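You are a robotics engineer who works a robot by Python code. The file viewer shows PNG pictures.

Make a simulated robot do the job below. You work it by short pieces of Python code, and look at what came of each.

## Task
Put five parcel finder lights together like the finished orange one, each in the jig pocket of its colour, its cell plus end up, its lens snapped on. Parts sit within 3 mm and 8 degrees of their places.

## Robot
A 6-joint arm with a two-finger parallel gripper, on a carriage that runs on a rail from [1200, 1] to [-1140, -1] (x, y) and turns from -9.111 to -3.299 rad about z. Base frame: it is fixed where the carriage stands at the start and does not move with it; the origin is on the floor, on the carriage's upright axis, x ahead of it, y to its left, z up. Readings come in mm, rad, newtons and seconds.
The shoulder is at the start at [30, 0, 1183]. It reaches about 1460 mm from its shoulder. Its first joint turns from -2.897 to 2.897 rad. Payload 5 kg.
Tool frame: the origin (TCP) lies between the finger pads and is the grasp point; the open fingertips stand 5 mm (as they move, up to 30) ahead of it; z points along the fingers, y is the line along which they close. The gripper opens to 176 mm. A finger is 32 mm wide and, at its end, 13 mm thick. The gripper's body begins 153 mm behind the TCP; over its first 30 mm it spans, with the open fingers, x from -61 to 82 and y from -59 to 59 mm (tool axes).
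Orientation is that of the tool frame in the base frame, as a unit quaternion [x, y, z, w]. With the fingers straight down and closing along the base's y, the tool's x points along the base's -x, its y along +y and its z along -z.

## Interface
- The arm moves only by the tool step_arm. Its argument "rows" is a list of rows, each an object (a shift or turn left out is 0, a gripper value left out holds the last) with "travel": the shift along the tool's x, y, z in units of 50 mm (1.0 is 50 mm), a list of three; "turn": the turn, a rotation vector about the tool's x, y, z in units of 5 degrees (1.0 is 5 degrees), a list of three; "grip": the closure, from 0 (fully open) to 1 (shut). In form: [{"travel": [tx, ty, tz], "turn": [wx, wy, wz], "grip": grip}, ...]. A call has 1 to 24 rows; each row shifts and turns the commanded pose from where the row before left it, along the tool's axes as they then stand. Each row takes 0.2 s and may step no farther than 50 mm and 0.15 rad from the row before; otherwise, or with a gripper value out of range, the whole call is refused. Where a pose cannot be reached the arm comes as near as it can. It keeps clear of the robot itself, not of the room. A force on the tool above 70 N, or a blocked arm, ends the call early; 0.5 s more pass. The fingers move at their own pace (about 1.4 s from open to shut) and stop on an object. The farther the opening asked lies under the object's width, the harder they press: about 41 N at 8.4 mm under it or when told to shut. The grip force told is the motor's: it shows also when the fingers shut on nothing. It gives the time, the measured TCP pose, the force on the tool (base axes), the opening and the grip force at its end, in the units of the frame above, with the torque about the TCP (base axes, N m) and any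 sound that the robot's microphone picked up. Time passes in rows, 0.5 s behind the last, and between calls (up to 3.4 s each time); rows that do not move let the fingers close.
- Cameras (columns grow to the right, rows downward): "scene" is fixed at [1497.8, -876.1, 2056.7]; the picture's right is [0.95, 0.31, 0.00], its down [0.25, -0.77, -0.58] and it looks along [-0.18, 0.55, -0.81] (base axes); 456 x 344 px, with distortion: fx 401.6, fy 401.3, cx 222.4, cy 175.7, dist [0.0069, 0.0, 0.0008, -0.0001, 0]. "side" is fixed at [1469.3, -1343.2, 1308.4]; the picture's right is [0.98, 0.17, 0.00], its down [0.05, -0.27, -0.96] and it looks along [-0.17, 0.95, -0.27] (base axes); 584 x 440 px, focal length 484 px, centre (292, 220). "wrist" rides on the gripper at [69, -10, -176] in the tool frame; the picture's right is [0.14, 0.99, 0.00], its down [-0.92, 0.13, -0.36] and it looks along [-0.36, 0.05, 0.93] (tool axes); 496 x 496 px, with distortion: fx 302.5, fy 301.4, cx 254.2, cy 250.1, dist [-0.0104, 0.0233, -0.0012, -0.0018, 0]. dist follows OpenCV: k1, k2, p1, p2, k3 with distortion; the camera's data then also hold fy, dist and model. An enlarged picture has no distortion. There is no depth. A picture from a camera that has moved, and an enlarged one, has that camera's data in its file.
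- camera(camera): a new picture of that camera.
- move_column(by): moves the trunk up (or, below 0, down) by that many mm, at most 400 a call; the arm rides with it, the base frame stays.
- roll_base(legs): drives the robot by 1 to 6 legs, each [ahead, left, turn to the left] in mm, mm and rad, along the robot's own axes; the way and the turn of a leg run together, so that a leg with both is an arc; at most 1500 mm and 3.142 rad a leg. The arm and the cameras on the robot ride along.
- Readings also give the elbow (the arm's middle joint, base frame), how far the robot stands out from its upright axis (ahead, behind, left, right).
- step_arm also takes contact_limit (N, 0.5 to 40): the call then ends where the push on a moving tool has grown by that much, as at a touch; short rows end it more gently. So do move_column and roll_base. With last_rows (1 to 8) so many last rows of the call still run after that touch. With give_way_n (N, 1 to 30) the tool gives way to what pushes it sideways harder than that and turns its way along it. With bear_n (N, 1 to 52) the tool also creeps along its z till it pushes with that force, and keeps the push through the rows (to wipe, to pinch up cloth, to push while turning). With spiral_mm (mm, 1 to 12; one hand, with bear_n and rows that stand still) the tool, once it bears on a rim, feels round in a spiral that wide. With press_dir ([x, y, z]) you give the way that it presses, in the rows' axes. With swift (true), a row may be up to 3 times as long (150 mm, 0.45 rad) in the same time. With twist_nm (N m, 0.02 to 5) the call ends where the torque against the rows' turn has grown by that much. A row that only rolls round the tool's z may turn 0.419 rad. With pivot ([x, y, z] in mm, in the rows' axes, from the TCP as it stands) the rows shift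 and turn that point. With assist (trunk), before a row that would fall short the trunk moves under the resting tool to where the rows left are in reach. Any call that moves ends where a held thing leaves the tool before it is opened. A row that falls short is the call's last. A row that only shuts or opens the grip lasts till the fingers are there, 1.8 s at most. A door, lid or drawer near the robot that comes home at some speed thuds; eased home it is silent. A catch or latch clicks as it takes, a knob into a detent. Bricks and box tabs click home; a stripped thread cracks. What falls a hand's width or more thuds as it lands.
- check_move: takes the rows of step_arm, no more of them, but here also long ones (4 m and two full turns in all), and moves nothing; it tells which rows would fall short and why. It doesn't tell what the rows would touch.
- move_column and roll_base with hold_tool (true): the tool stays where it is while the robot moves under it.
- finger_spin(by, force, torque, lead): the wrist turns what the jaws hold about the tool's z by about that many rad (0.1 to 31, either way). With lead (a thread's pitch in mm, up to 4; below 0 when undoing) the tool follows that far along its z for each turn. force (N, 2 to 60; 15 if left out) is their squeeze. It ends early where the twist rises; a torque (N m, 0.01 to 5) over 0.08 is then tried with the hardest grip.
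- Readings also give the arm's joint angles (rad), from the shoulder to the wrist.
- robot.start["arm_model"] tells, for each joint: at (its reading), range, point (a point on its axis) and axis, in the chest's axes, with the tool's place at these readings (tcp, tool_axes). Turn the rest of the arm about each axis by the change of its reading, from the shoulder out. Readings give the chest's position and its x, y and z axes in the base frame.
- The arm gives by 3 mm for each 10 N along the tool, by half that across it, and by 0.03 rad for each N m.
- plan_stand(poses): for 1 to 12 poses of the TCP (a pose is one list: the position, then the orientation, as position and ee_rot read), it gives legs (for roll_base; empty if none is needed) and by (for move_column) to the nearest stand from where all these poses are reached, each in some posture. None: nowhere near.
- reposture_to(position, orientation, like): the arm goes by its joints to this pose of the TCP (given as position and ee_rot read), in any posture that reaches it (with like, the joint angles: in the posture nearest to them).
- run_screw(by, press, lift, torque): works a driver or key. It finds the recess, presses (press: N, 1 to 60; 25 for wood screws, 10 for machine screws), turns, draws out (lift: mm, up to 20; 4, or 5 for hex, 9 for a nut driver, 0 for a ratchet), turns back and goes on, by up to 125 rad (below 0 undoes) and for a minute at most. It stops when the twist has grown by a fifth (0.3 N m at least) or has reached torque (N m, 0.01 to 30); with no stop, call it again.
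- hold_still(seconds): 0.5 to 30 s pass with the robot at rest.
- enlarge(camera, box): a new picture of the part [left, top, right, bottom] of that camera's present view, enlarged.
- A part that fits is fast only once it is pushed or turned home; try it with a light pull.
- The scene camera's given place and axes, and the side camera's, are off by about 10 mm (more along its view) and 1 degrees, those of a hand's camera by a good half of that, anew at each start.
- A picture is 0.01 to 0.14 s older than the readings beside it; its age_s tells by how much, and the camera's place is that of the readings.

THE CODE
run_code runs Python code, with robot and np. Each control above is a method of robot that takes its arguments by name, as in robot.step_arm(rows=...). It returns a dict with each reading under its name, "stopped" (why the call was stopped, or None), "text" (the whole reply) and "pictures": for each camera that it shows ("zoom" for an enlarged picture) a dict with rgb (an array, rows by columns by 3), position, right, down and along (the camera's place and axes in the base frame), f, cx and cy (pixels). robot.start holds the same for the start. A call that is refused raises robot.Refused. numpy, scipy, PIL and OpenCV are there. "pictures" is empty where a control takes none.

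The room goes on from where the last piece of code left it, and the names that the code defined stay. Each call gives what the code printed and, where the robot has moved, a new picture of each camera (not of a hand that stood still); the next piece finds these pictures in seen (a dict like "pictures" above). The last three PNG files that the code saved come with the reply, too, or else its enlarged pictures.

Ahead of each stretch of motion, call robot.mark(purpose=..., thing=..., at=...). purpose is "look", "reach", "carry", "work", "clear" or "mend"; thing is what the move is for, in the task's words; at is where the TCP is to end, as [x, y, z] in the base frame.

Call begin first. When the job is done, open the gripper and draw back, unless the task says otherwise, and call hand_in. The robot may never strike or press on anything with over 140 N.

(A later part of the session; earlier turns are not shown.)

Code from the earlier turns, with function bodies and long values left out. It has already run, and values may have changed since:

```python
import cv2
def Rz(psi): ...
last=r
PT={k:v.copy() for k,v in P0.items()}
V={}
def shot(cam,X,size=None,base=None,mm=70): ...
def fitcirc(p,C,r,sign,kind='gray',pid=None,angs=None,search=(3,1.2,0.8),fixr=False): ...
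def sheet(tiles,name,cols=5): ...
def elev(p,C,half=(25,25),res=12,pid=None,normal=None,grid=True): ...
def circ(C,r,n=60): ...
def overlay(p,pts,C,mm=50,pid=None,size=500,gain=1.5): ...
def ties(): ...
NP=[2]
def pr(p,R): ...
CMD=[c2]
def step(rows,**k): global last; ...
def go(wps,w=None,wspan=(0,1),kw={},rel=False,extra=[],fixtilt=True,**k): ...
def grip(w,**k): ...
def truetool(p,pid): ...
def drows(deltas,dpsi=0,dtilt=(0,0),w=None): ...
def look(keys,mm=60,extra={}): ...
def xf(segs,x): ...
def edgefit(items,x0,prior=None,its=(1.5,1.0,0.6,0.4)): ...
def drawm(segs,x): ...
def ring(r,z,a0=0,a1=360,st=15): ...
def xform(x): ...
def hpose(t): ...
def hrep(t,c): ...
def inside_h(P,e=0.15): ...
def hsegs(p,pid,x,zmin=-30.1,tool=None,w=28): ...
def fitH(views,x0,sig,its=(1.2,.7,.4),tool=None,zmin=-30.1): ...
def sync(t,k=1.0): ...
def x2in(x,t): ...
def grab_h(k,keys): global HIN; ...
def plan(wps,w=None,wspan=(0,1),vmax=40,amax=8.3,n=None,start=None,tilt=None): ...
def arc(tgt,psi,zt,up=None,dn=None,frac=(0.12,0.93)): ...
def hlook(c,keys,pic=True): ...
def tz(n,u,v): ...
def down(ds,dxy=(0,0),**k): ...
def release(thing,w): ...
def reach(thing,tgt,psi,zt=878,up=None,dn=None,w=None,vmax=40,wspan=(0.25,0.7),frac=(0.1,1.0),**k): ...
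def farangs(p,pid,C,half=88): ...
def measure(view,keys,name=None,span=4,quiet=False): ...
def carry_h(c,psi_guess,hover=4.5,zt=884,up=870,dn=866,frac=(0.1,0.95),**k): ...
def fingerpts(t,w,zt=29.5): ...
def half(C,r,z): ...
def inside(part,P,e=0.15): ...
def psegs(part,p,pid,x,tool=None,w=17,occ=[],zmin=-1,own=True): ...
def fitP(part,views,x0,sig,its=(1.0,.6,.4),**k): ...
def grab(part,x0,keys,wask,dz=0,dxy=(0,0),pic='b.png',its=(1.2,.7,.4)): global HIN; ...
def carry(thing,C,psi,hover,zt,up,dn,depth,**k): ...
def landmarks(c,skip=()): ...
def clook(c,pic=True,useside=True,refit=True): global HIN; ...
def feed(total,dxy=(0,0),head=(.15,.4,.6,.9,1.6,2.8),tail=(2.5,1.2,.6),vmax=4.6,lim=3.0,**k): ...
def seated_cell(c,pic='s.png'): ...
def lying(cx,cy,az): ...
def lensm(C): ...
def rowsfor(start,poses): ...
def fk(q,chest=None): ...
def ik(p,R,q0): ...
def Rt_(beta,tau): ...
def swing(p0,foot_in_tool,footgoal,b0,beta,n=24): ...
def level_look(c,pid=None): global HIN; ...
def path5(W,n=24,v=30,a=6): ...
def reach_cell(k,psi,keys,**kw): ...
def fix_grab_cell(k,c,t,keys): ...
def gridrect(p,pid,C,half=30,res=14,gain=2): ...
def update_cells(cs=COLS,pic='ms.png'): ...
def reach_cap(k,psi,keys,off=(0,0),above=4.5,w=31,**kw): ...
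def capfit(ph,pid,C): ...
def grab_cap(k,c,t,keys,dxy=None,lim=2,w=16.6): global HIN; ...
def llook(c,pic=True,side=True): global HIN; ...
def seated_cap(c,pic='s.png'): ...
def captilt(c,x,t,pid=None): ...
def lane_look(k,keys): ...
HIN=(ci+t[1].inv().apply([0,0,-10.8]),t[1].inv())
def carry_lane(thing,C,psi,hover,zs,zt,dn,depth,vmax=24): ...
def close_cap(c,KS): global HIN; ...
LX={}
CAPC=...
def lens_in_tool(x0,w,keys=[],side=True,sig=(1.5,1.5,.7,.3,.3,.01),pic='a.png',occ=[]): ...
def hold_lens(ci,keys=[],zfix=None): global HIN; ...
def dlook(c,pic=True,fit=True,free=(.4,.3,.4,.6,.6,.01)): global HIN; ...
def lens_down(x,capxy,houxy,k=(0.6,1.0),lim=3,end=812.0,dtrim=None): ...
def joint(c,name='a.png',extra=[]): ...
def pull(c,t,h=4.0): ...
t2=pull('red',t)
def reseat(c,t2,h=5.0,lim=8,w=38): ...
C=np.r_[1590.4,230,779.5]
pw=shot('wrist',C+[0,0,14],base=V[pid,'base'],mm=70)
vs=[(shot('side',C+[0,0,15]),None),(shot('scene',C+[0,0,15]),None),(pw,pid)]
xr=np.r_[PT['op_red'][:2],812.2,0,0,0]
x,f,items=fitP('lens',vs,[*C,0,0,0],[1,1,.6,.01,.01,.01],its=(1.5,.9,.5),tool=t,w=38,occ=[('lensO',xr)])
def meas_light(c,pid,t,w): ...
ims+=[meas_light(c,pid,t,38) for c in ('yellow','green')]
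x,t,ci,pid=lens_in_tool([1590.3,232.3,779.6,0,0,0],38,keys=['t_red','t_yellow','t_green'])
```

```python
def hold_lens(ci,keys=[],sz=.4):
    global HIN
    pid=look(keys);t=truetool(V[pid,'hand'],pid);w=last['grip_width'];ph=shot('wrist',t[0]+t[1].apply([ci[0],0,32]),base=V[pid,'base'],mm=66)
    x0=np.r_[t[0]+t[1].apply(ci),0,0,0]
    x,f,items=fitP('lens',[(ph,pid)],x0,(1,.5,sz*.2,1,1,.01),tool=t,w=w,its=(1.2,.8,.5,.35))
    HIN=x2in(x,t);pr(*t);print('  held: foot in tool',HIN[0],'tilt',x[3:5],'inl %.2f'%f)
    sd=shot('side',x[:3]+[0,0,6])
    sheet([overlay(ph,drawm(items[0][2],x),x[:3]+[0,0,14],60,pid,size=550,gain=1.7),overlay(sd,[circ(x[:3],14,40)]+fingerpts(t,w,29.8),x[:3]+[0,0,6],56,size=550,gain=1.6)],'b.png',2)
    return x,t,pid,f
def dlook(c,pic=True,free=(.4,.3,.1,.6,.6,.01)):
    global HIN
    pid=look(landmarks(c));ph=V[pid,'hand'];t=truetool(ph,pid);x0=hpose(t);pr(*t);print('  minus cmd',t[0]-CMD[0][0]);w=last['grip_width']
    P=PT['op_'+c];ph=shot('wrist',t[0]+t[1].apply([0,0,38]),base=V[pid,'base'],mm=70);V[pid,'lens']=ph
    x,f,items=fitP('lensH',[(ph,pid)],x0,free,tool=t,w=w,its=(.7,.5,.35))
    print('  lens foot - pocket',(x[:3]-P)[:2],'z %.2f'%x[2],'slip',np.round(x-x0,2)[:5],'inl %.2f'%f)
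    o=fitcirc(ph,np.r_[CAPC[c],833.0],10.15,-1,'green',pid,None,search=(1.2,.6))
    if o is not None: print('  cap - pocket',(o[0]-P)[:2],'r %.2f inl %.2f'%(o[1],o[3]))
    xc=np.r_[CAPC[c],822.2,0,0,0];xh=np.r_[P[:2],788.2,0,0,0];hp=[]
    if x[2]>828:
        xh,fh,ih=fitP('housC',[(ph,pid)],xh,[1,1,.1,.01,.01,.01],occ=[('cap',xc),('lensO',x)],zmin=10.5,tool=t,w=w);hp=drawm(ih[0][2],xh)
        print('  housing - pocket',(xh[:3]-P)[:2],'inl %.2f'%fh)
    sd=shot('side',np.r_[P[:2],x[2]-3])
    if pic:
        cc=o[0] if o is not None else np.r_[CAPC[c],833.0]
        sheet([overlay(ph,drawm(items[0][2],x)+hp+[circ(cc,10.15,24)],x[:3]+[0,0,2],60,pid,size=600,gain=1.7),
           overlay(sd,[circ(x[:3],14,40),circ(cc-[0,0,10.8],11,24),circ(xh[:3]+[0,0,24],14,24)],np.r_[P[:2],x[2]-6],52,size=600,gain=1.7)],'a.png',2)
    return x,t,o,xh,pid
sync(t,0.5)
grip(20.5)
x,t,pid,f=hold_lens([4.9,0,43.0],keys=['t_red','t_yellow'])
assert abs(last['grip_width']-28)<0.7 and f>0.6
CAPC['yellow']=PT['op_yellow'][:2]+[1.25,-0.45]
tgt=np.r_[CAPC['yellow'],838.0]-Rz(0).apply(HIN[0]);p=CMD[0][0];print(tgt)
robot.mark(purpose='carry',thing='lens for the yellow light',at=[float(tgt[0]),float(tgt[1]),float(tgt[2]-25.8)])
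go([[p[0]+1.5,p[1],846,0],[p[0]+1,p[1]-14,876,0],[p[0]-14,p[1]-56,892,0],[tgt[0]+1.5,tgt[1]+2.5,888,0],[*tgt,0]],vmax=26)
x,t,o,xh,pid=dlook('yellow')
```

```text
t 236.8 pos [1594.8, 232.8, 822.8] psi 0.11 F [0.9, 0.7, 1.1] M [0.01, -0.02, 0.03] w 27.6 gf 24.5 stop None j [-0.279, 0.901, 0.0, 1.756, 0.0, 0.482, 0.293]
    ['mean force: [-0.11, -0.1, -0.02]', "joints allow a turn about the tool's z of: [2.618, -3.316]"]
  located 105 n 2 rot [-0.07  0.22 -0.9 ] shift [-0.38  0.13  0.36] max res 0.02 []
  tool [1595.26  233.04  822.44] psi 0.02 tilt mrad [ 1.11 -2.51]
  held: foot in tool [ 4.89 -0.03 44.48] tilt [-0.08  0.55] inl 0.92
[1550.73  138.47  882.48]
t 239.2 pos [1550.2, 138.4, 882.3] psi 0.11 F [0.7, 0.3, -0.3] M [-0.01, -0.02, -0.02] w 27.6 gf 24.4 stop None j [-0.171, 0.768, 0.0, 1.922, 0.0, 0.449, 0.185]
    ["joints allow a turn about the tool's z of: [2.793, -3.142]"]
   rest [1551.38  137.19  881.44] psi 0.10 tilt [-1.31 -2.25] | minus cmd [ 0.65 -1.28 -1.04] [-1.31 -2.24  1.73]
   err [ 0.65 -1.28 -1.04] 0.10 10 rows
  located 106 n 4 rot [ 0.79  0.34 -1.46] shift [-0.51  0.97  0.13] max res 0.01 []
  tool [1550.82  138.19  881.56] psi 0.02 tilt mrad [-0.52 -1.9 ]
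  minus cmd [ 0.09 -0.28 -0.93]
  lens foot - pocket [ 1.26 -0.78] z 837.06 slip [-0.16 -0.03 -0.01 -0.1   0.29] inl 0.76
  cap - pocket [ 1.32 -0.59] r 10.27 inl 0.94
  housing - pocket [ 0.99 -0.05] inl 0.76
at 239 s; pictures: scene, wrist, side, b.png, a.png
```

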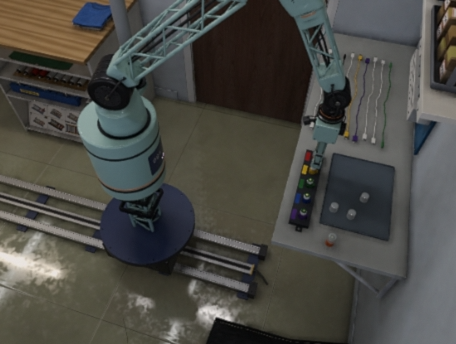

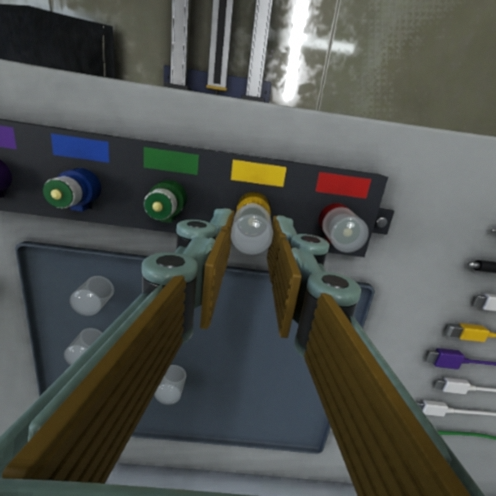

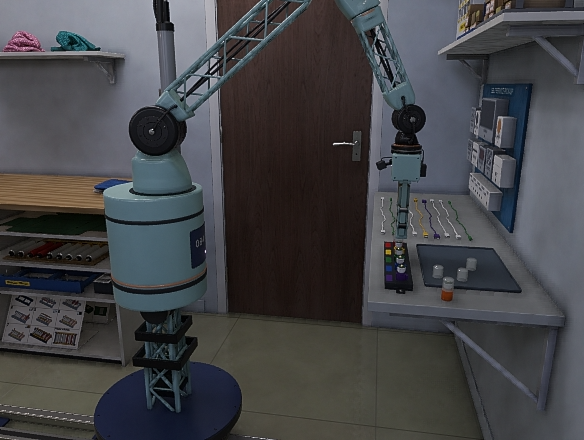

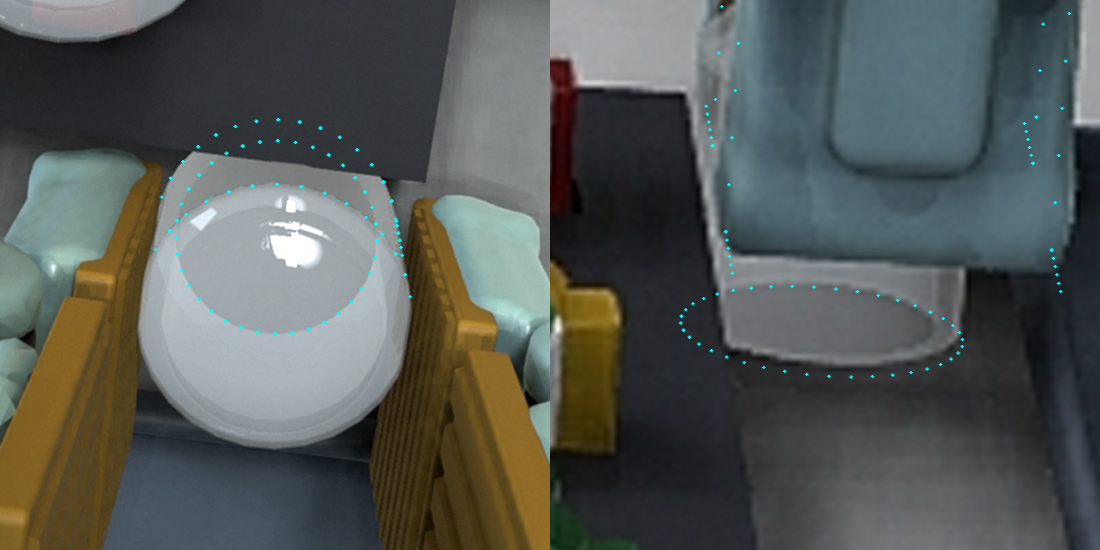

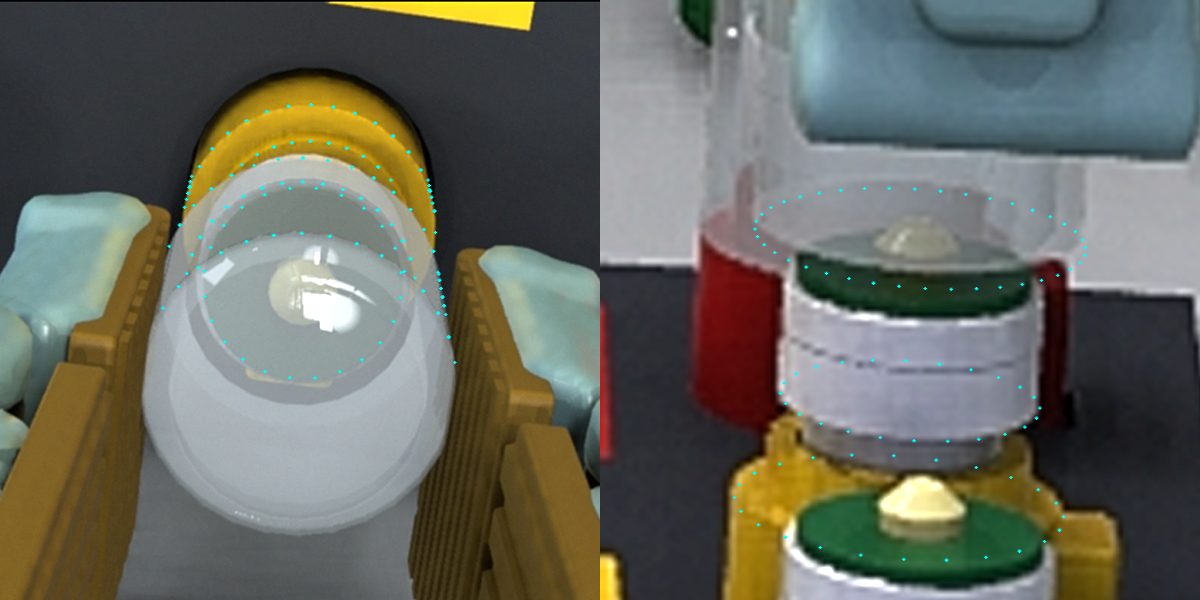

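```python
def fixz(x,t,zf):
    "slide the held lens's estimate along the wrist camera's sight line to the foot depth zf (tool frame)"
    global HIN
    ci=t[1].inv().apply(x[:3]-t[0]);cam=np.array([69,-10,-176.]);ci=cam+(ci-cam)*(zf-cam[2])/(ci[2]-cam[2]);HIN=(ci,HIN[1])
    x=x.copy();x[:3]=t[0]+t[1].apply(ci);return x
x=fixz(x,t,43.0);P=PT['op_yellow'][:2];print(x[:2]-P,x[2],HIN[0])
r=lens_down(x,P+[1.25,-0.5],P+[1.0,-0.05],k=(0.8,1.0),end=811.5)
x,t,o,xh,pid=dlook('yellow')
```

```text
[ 0.83 -0.85] 838.5448538656121 [ 5.49 -0.13 43.  ]
  trim [0.34 0.28] drift [-0.25  0.45] 20 rows
t 243.1 pos [1550.0, 139.3, 862.2] psi 0.11 F [-0.5, -0.4, -0.3] M [0.0, -0.01, 0.0] w 27.6 gf 24.5 stop stopped in row 17: the force on the tool changed by as much as was asked; the commanded pose now lies on the row's line, as far along as the tool got j [-0.173, 0.798, 0.0, 1.922, 0.0, 0.421, 0.188]
    ["joints allow a turn about the tool's z of: [2.793, -3.142]", "stopped in row 17: the force on the tool changed by as much as was asked; the commanded pose now lies on the row's line, as far along as the tool got"]
[]
  located 107 n 4 rot [ 0.13 -0.09 -1.87] shift [ 0.14  0.48 -0.1 ] max res 0.02 []
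  tool [1550.71  139.4   861.14] psi 0.01 tilt mrad [-0.58 -2.15]
  minus cmd [-0.11  0.2   5.7 ]
  lens foot - pocket [0.93 0.37] z 818.13 slip [ 0.21  0.02  0.01 -0.08  0.18] inl 0.93
  cap - pocket [ 1.26 -0.19] r 10.29 inl 0.94
at 243 s; pictures: scene, wrist, side, a.png
```

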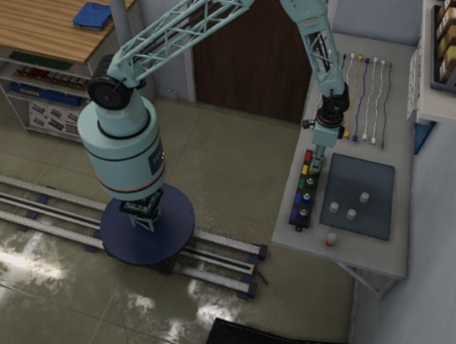

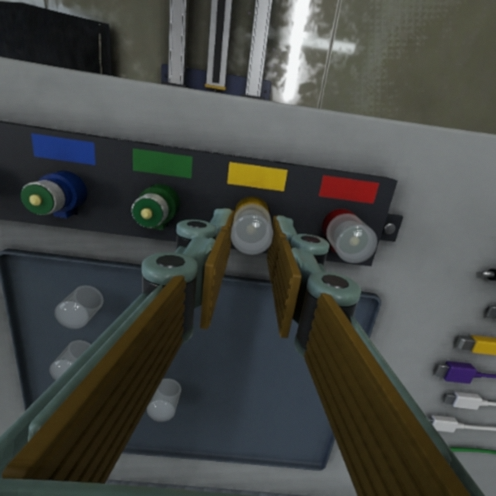

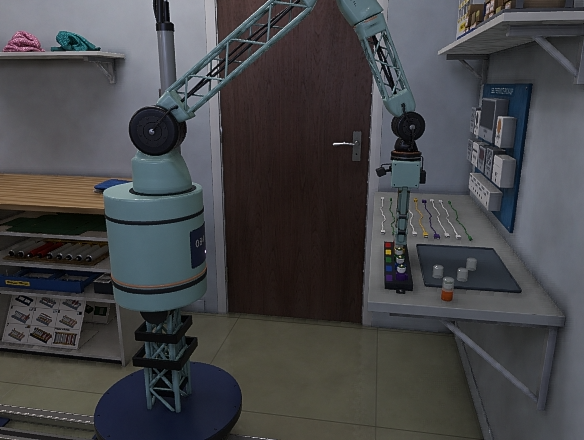

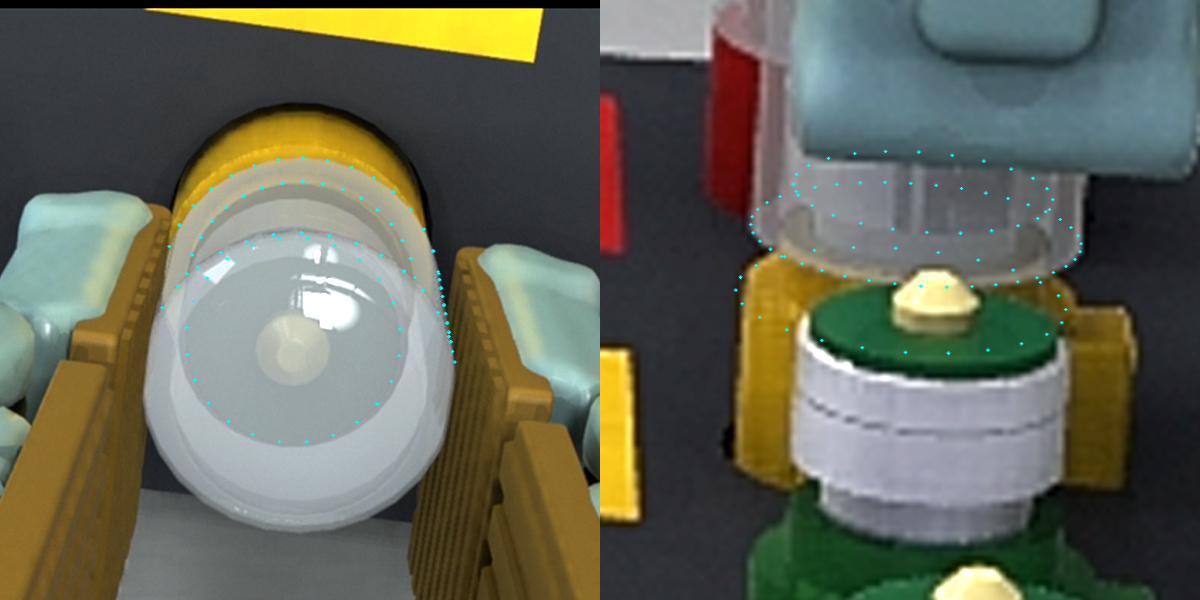

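```python
CMD[0]=t
D=[[-0.45,-0.5,0.1],[0,0,-0.3],[0,0,-0.6],[0,0,-0.9],[0,0,-1.2],[0,0,-1.3],[0,0,-1.2],[0,0,-1.0],[0,0,-0.8],[0,0,-0.6]]
r=step(drows(D),contact_limit=4)
x,t,o,xh,pid=dlook('yellow')
```

```text
t 245.6 pos [1550.4, 138.1, 857.1] psi 0.11 F [-0.2, 0.3, 1.8] M [0.02, -0.03, 0.02] w 27.6 gf 24.1 stop stopped in row 10: the force on the tool changed by as much as was asked; the commanded pose now lies on the row's line, as far along as the tool got j [-0.173, 0.803, 0.0, 1.923, 0.0, 0.414, 0.187]
    ["joints allow a turn about the tool's z of: [2.793, -3.142]", 'heard: snap', "stopped in row 10: the force on the tool changed by as much as was asked; the commanded pose now lies on the row's line, as far along as the tool got"]
  located 108 n 4 rot [-1.26  0.49 -2.27] shift [-0.88 -1.29 -0.21] max res 0.02 []
  tool [1550.6   138.42  856.45] psi 0.02 tilt mrad [ 0.44 -2.18]
  minus cmd [ 0.33 -0.48  3.11]
  lens foot - pocket [ 0.81 -0.54] z 813.44 slip [ 0.2   0.04 -0.   -0.07  0.22] inl 0.98
  cap - pocket [ 1.5  -0.61] r 10.23 inl 0.93
at 246 s; pictures: scene, wrist, side, a.png
```

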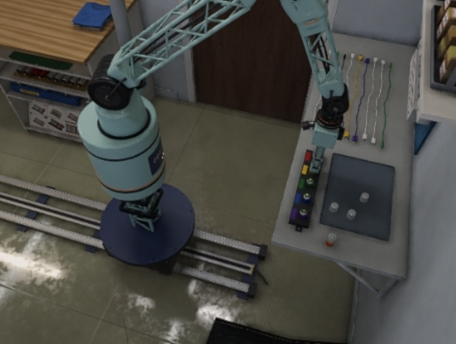

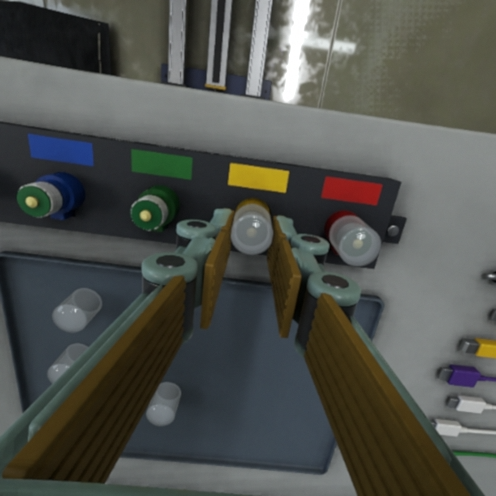

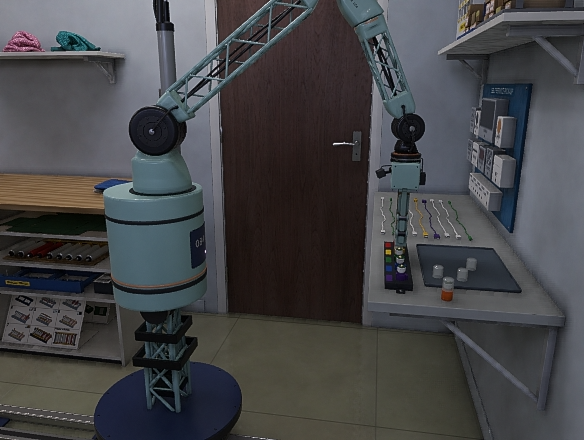

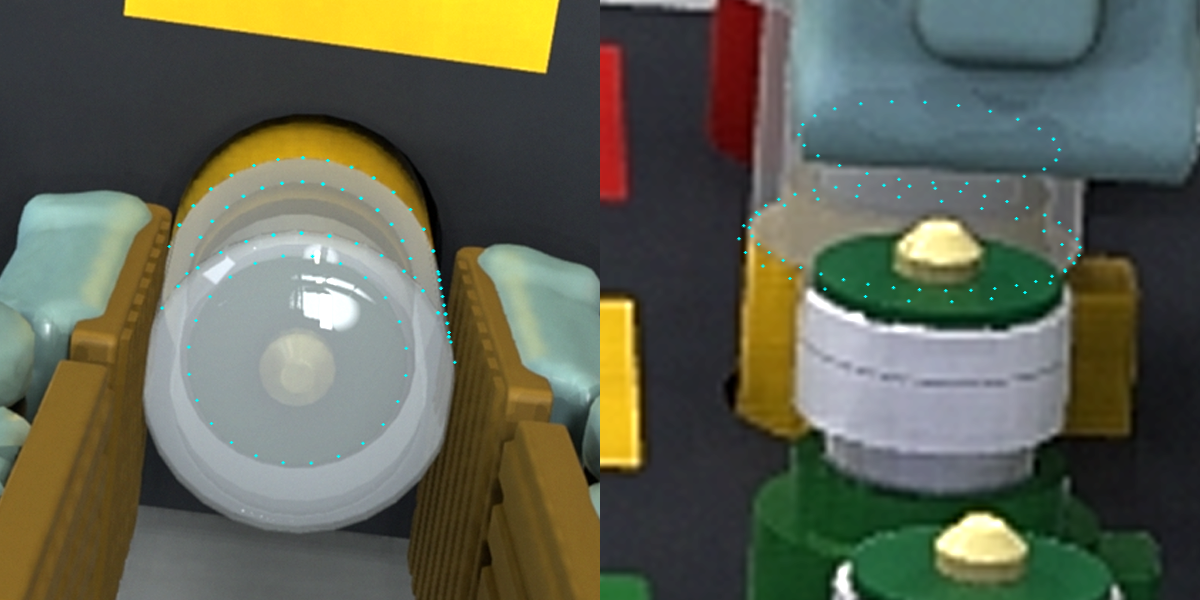

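```python
t2=pull('yellow',t,h=3.0)
```

```text
t 246.4 pos [1549.8, 137.7, 858.1] psi 0.11 F [-0.3, 4.0, 0.4] M [0.16, 0.04, -0.01] w 27.6 gf 24.6 stop None j [-0.171, 0.799, 0.0, 1.925, 0.003, 0.414, 0.182]
    ["joints allow a turn about the tool's z of: [2.793, -3.142]"]
  located 109 n 4 rot [-0.29 -0.09 -2.09] shift [ 0.2   0.14 -0.55] max res 0.02 []
  tool [1549.52  138.23  858.54] psi 0.03 tilt mrad [ 1.98 -2.44]
  rose [-1.08 -0.19  2.09]
at 246 s; pictures: scene, wrist, side, a.png
```

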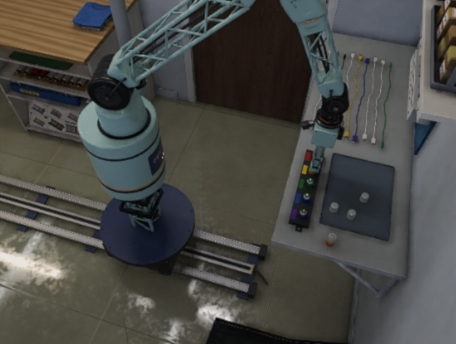

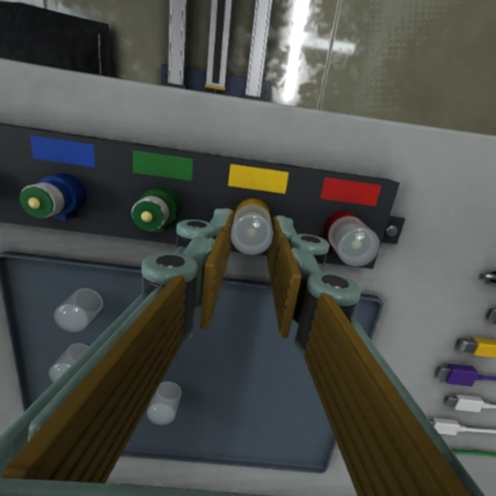

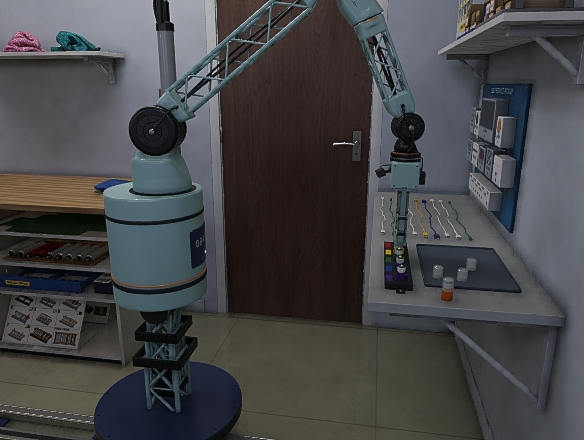

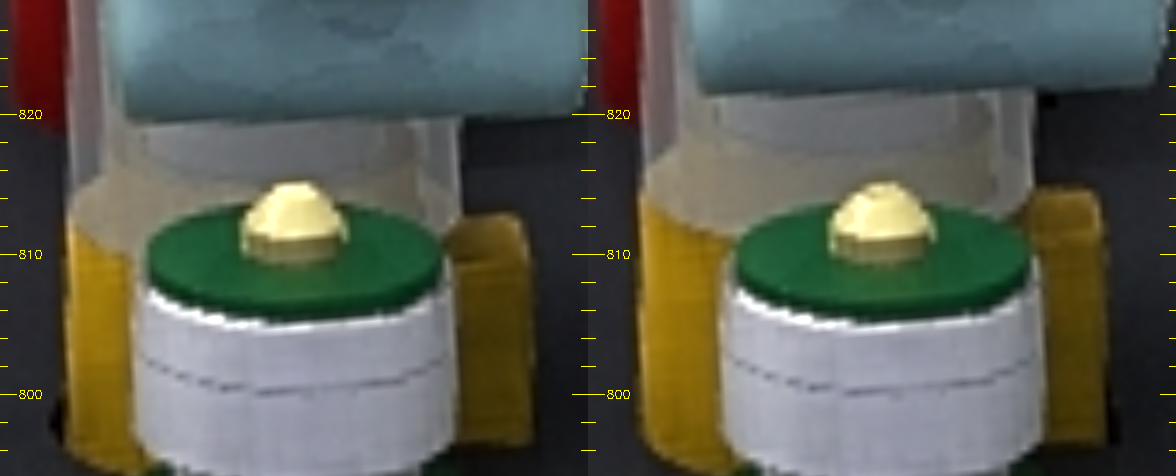

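```python
def reseat(c,t2,h=5.0,lim=8,w=38,dxy=(0,0)):
    CMD[0]=t2;p=t2[0]
    robot.mark(purpose='work',thing='lens of the %s light (press home)'%c,at=[float(p[0]),float(p[1]),float(p[2]-h)])
    n=max(1,int(np.ceil((h-1)/1.6)));r=down([(h-1)/n]*n+[1.0]*6,dxy,contact_limit=lim)
    pid=look(landmarks(c));t=truetool(V[pid,'hand'],pid);pr(*t);CMD[0]=t;print('  sank',t[0]-p,'lens foot z %.2f'%(t[0][2]-HIN[0][2]))
    assert r['stopped'] and t[0][2]-HIN[0][2]<814.2
    release('lens of the %s light'%c,w)
    P=PT['op_'+c];pid=look(landmarks(c));t=truetool(V[pid,'hand'],pid)
    ph=shot('wrist',P+[0,0,24],base=V[pid,'base'],mm=70)
    sheet([cv2.resize(elev(shot('side',P+[0,0,12]),P+[3,0,13],(21,21),14),(588,588)),overlay(ph,[circ(P+[0,0,14.1],14,30)],P+[0,0,24],60,pid,size=588,gain=1.7)],'a.png',2)
    return t
t=reseat('yellow',t2,h=2.2,dxy=(0.2,0.7))
pid=NP[0]
sheet([meas_light(c,pid,t,38) for c in ('green','blue')],'b.png',2)
for k in ('d5','d3','d4'):
    C=LX[k][:3];pw=shot('wrist',C+[0,0,14],base=V[pid,'base'],mm=70)
    x,f,items=fitP('lens',[(pw,pid),(shot('side',C+[0,0,15]),None),(shot('scene',C+[0,0,15]),None)],LX[k],[1,1,.3,.01,.01,.01],its=(1.2,.8,.5),tool=t,w=38);print(k,x[:3],f)
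```

```text
t 248.3 pos [1550.0, 138.4, 856.1] psi 0.11 F [0.5, -0.7, 0.2] M [0.02, -0.01, 0.02] w 27.6 gf 23.6 stop stopped in row 7: the force on the tool changed by as much as was asked; the commanded pose now lies on the row's line, as far along as the tool got j [-0.173, 0.803, 0.0, 1.923, 0.0, 0.412, 0.188]
    ["joints allow a turn about the tool's z of: [2.793, -3.142]", "stopped in row 7: the force on the tool changed by as much as was asked; the commanded pose now lies on the row's line, as far along as the tool got"]
  located 110 n 4 rot [-0.63  0.24 -0.78] shift [-0.33 -0.26 -0.2 ] max res 0.01 []
  tool [1550.05  139.23  856.39] psi 0.02 tilt mrad [-0.19 -2.78]
  sank [ 0.53  1.   -2.15] lens foot z 813.39
t 249.0 pos [1550.0, 138.4, 856.1] psi 0.11 F [-0.4, -0.1, -0.3] M [0.03, 0.03, -0.05] w 37.5 gf 0.0 stop None j [-0.173, 0.803, 0.0, 1.923, 0.0, 0.412, 0.188]
    ['mean force: [-0.31, -0.1, 0.17]', "joints allow a turn about the tool's z of: [2.793, -3.142]"]
  located 111 n 4 rot [-0.6   0.24 -0.77] shift [-0.33 -0.25 -0.19] max res 0.01 []
green housing [-0.24  0.23 -9.93] inl 0.71 cap [-0.46  0.23 34.87] r 10.21 inl 1.00
blue housing [ 0.19 -0.27 -9.92] inl 0.71 cap [ 0.42 -0.62 34.87] r 10.27 inl 0.88
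d5 [1755.62   75.44  783.14] 0.5783132530120482
d3 [1651.7    -3.92  783.18] 0.7450980392156863
d4 [1716.68  -14.71  783.17] 0.7087378640776699
at 249 s; pictures: scene, wrist, side, a.png, b.png
```

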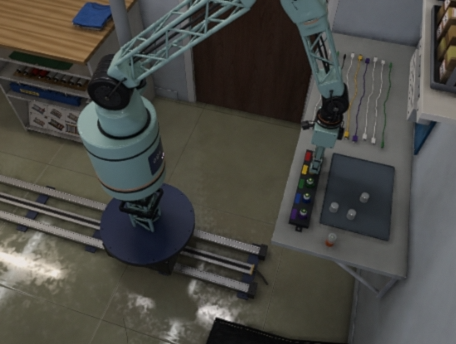

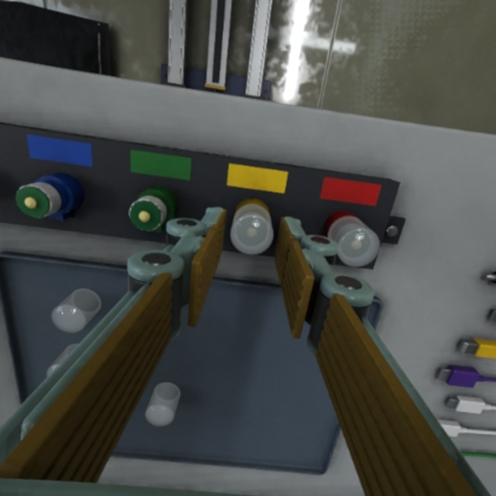

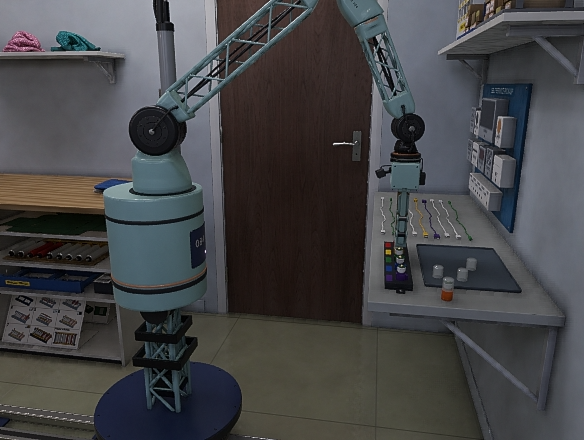

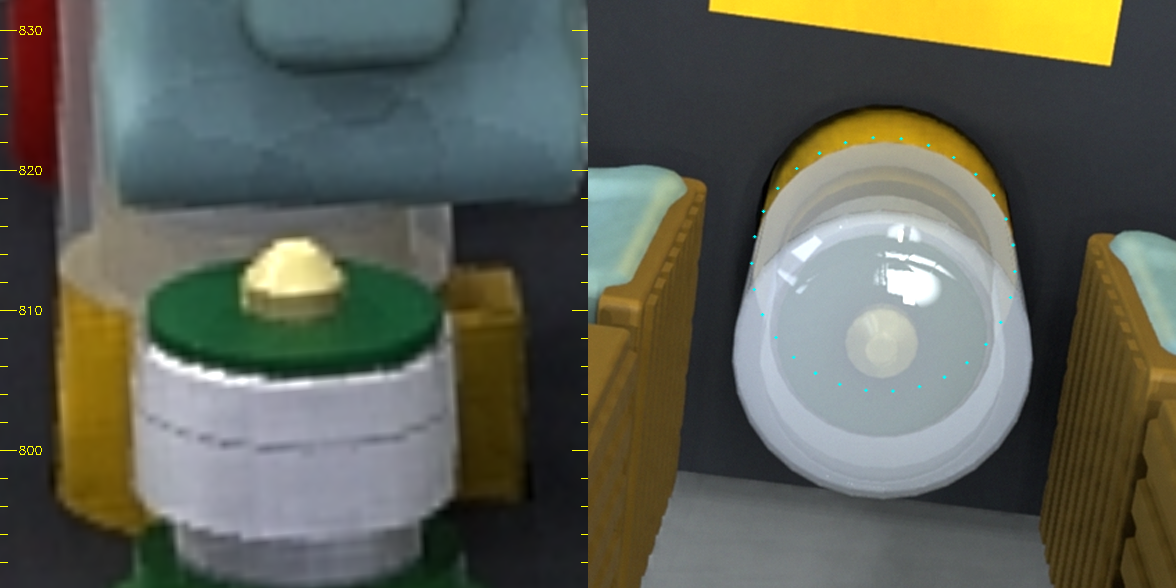

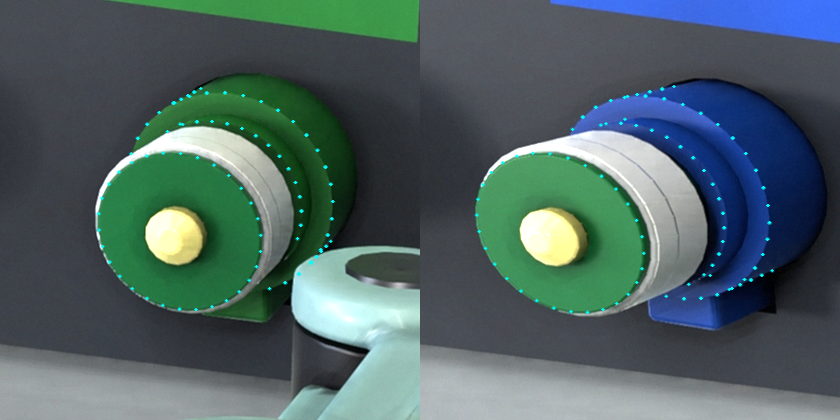

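```python
def reach_lens(t,C,zg=825.6):
    CMD[0]=t;p=t[0];C=np.array(C[:2]);robot.mark(purpose='reach',thing='lens',at=[float(C[0]),float(C[1]),zg])
    q=np.array([p[0]+42,p[1]]);d=C-q;L=np.linalg.norm(d);u=d/L
    wps=[[p[0]+18,p[1],p[2]+4,0],[q[0],q[1]+np.clip(d[1]*.04,-2,2),p[2]+9,0]]
    if L>100: wps.append([*(q+d*.55),p[2]+11,0])
    wps+=[[*(C-u*2.5),857,0],[*C,zg,0]]
    go(wps,vmax=30,w=38)
    return lens_in_tool([*C,783.3,0,0,0],38)
x,t,ci,pid=reach_lens(t,[1755.3,75.2])
```

```text
t 251.8 pos [1757.1, 75.2, 825.1] psi 0.11 F [-0.2, 0.4, -0.5] M [-0.01, 0.01, 0.01] w 37.5 gf 0.0 stop None j [-0.063, 1.028, 0.0, 1.388, 0.0, 0.724, 0.079]
    ["joints allow a turn about the tool's z of: [2.793, -2.967]"]
   rest [1756.04   75.73  824.73] psi 0.15 tilt [ 0.27 -0.37] | minus cmd [ 0.74  0.53 -0.87] [ 0.27 -0.37  2.61]
   err [ 0.74  0.53 -0.87] 0.15 12 rows
  located 112 n 0 rot [0. 0. 0.] shift [0. 0. 0.] max res -1.00 []
  tool [1756.04   75.73  824.73] psi 0.15 tilt mrad [ 0.27 -0.37]
  lens [1756.06   75.36  782.23   -0.03    0.51    0.  ] inl 0.95 foot in tool [-0.01 -0.38 42.5 ] minus cmd [ 0.74  0.53 -0.87]
at 252 s; pictures: scene, wrist, side, a.png
```

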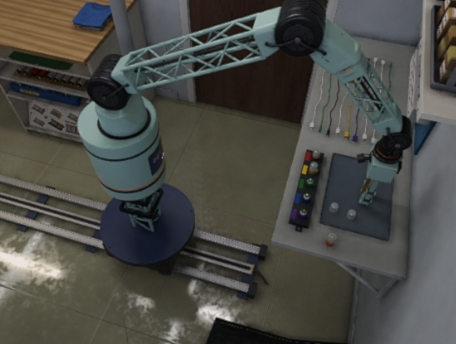

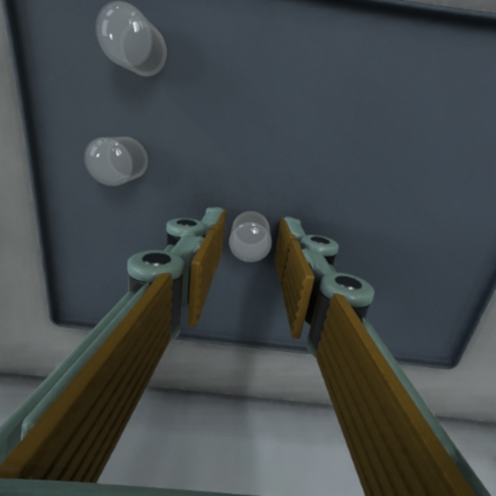

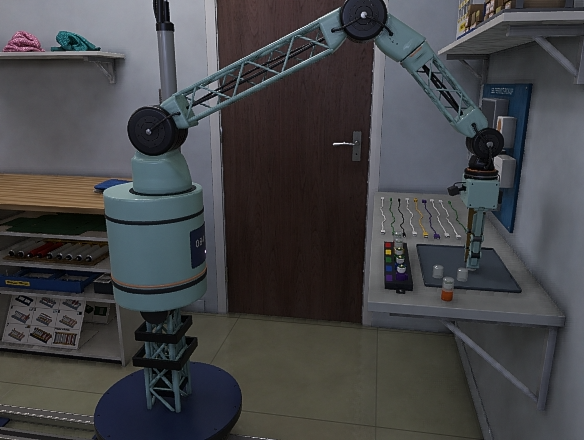

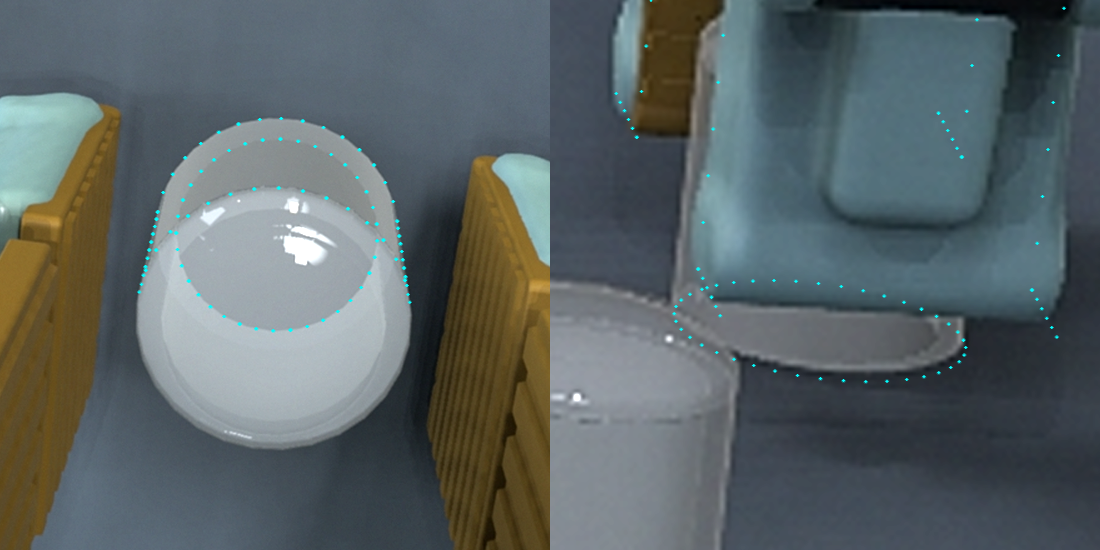

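```python
CAPC['green']=PT['op_green'][:2]+[-0.45,0.65]
def take_lens(c,t,ci,zf,up=862):
    sync(t,0.5);grip(20.5)
    x,t,pid,f=hold_lens([ci[0],0,zf]);x=fixz(x,t,zf);print(HIN[0])
    assert abs(last['grip_width']-28)<0.7 and f>0.6
    carry('lens for the %s light'%c,np.r_[CAPC[c],832.4],0,5.6,894,up,888,20.2,vmax=30)
    return dlook(c)
x,t,o,xh,pid=take_lens('green',t,ci,42.0)
```

```text
t 252.6 pos [1757.1, 75.1, 825.3] psi 0.11 F [-0.3, -0.7, -0.2] M [0.0, 0.0, -0.03] w 27.7 gf 27.7 stop None j [-0.063, 1.028, 0.0, 1.388, 0.0, 0.723, 0.079]
    ['mean force: [-0.24, 0.02, 0.14]', "joints allow a turn about the tool's z of: [2.793, -2.967]"]
  located 113 n 0 rot [0. 0. 0.] shift [0. 0. 0.] max res -1.00 []
  tool [1756.13   75.63  824.87] psi 0.15 tilt mrad [ 0.26 -0.92]
  held: foot in tool [ 0.13 -0.01 42.4 ] tilt [-0.08  0.56] inl 0.94
[ 0.26 -0.02 42.  ]
t 255.6 pos [1545.3, 68.4, 880.1] psi 0.11 F [-0.4, -0.4, 0.4] M [0.01, 0.0, 0.04] w 27.7 gf 27.7 stop None j [-0.077, 0.761, 0.0, 1.957, 0.0, 0.422, 0.093]
    ["joints allow a turn about the tool's z of: [2.793, -2.967]"]
   rest [1545.73   68.12  878.62] psi 0.20 tilt [-0.14 -0.35] | minus cmd [ 1.22  0.53 -1.38] [-0.14 -0.35  3.42]
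   err [ 1.22  0.53 -1.38] 0.20 13 rows
  located 114 n 5 rot [-0.85  0.03 -3.  ] shift [-0.1   0.67  0.49] max res 0.02 []
  tool [1545.64   68.43  879.11] psi 0.02 tilt mrad [-0.99 -0.33]
  minus cmd [ 1.14  0.85 -0.89]
  lens foot - pocket [0.71 1.44] z 837.11 slip [ 0.01 -0.01  0.   -0.03 -0.05] inl 0.81
  cap - pocket [-0.62  0.64] r 10.26 inl 0.92
  housing - pocket [-0.19  0.57] inl 0.60
at 256 s; pictures: scene, wrist, side, b.png, a.png
```

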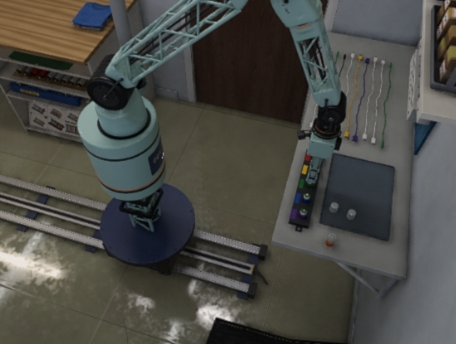

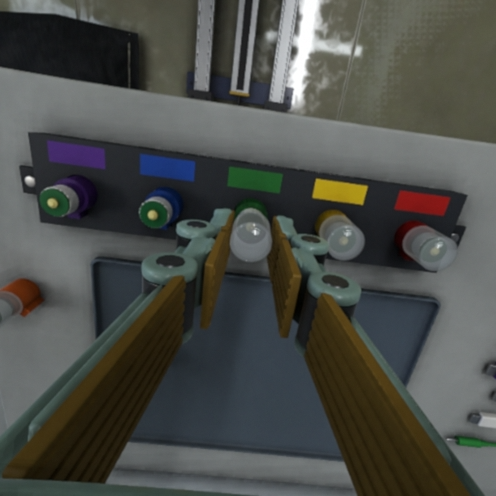

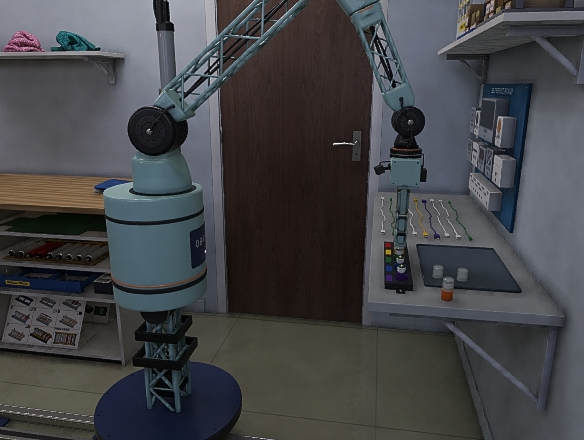

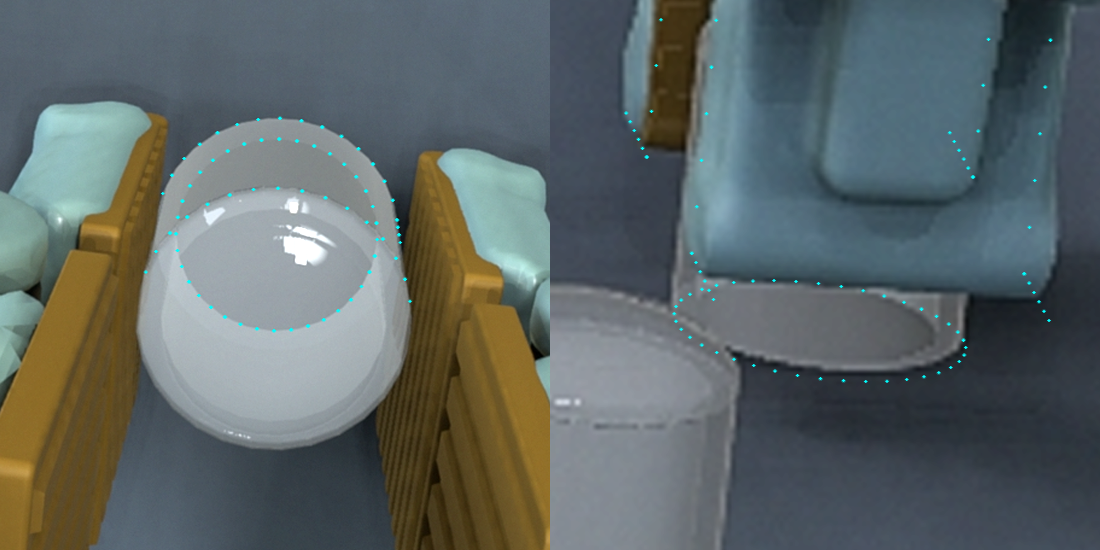

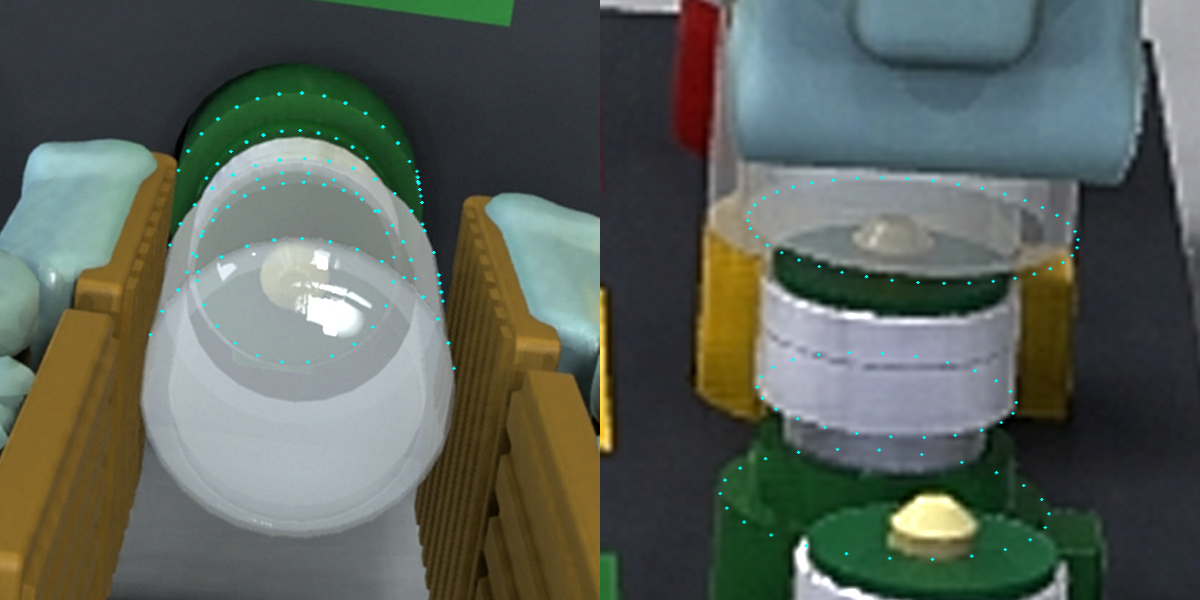

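```python
r=down([0.5,1.0,1.0,0.7],(-0.15,-0.4))
x,t,o,xh,pid=dlook('green')
```

```text
t 256.7 pos [1544.6, 69.3, 877.4] psi 0.11 F [0.2, -0.2, -0.5] M [-0.02, -0.01, 0.01] w 27.7 gf 28.0 stop None j [-0.077, 0.763, 0.0, 1.96, -0.002, 0.415, 0.093]
    ["joints allow a turn about the tool's z of: [2.793, -2.967]"]
  located 115 n 5 rot [-0.01  0.48 -2.82] shift [-0.62  0.49 -0.8 ] max res 0.02 []
  tool [1544.34   68.2   876.84] psi 0.01 tilt mrad [-1.24 -2.07]
  minus cmd [-0.02  1.02  0.04]
  lens foot - pocket [-0.59  1.17] z 834.83 slip [-0.06 -0.05 -0.01 -0.06  0.04] inl 0.84
  cap - pocket [-0.55  0.7 ] r 10.34 inl 0.87
  housing - pocket [-0.19  0.55] inl 0.65
at 257 s; pictures: scene, wrist, side, a.png
```

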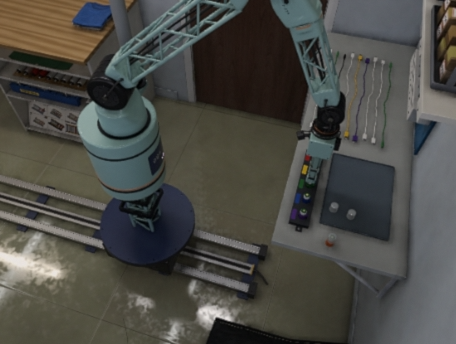

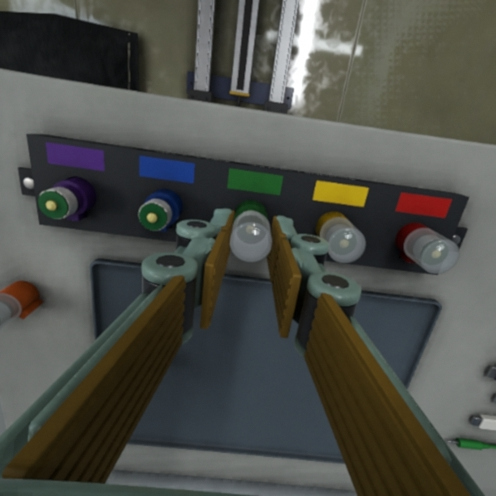

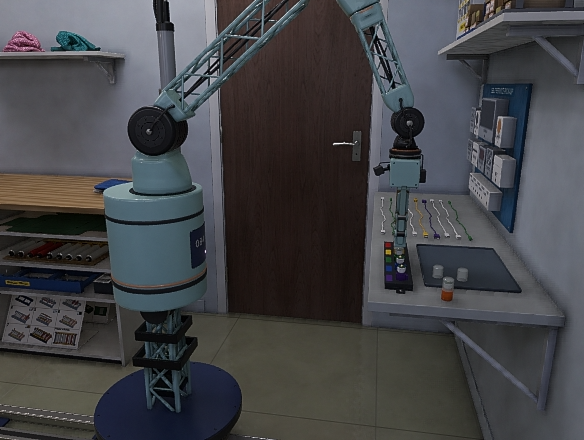

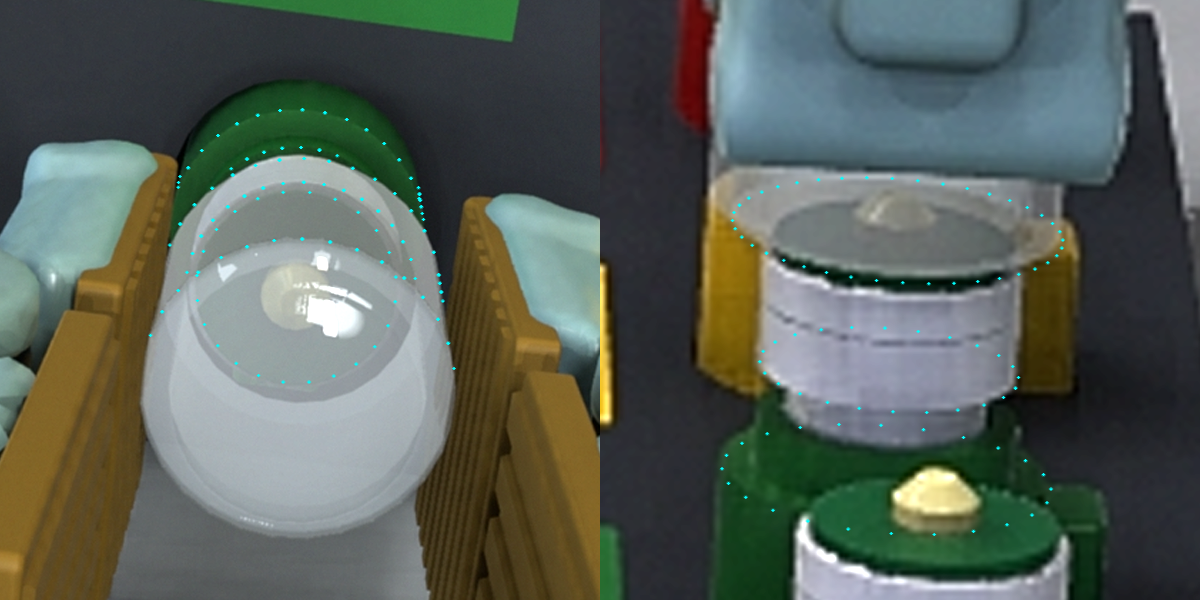

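```python
def lens_down2(x,dtrim,drift,lim=3.5,end=811.3):
    z=x[2];zs=[z-0.3]
    while zs[-1]>834.6: zs.append(max(833.4,zs[-1]-1.4))
    zs+=[q for q in [833.4,832.5,831.5,830.0,827.8,825.3,822.8,820.7,819.3,818.3,817.3,816.1,814.8,813.6,812.6,811.9,end] if q<zs[-1]-0.4]
    D=[];zp=z;done=0
    for i,zz in enumerate(zs):
        u=np.clip((830-zz)/(830-820.7),0,1);dd=np.array(dtrim)*(i==0)+np.array(drift)*(u-done);done=u;D.append([dd[0],dd[1],zz-zp]);zp=zz
    return step(drows(D),contact_limit=lim)
r=lens_down2(x,(0.05,-0.3),(0.1,0))
x,t,o,xh,pid=dlook('green')
```

```text
t 259.8 pos [1544.0, 66.8, 859.6] psi 0.11 F [-0.3, 0.6, -0.3] M [0.01, 0.02, 0.0] w 27.7 gf 27.7 stop stopped in row 13: the force on the tool changed by as much as was asked; the commanded pose now lies on the row's line, as far along as the tool got j [-0.075, 0.787, 0.0, 1.962, 0.0, 0.391, 0.089]
    ["joints allow a turn about the tool's z of: [2.793, -2.967]", "stopped in row 13: the force on the tool changed by as much as was asked; the commanded pose now lies on the row's line, as far along as the tool got"]
  located 116 n 5 rot [-0.16 -0.17 -0.93] shift [ 0.41  0.05 -1.16] max res 0.02 []
  tool [1543.65   66.84  859.45] psi 0.03 tilt mrad [-0.9  -3.12]
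  minus cmd [-0.85 -0.04  6.18]
  lens foot - pocket [-1.18 -0.14] z 817.45 slip [-0.   -0.01  0.01 -0.05  0.07] inl 0.94
  cap - pocket [-0.7  0.2] r 10.31 inl 0.81
at 260 s; pictures: scene, wrist, side, a.png
```

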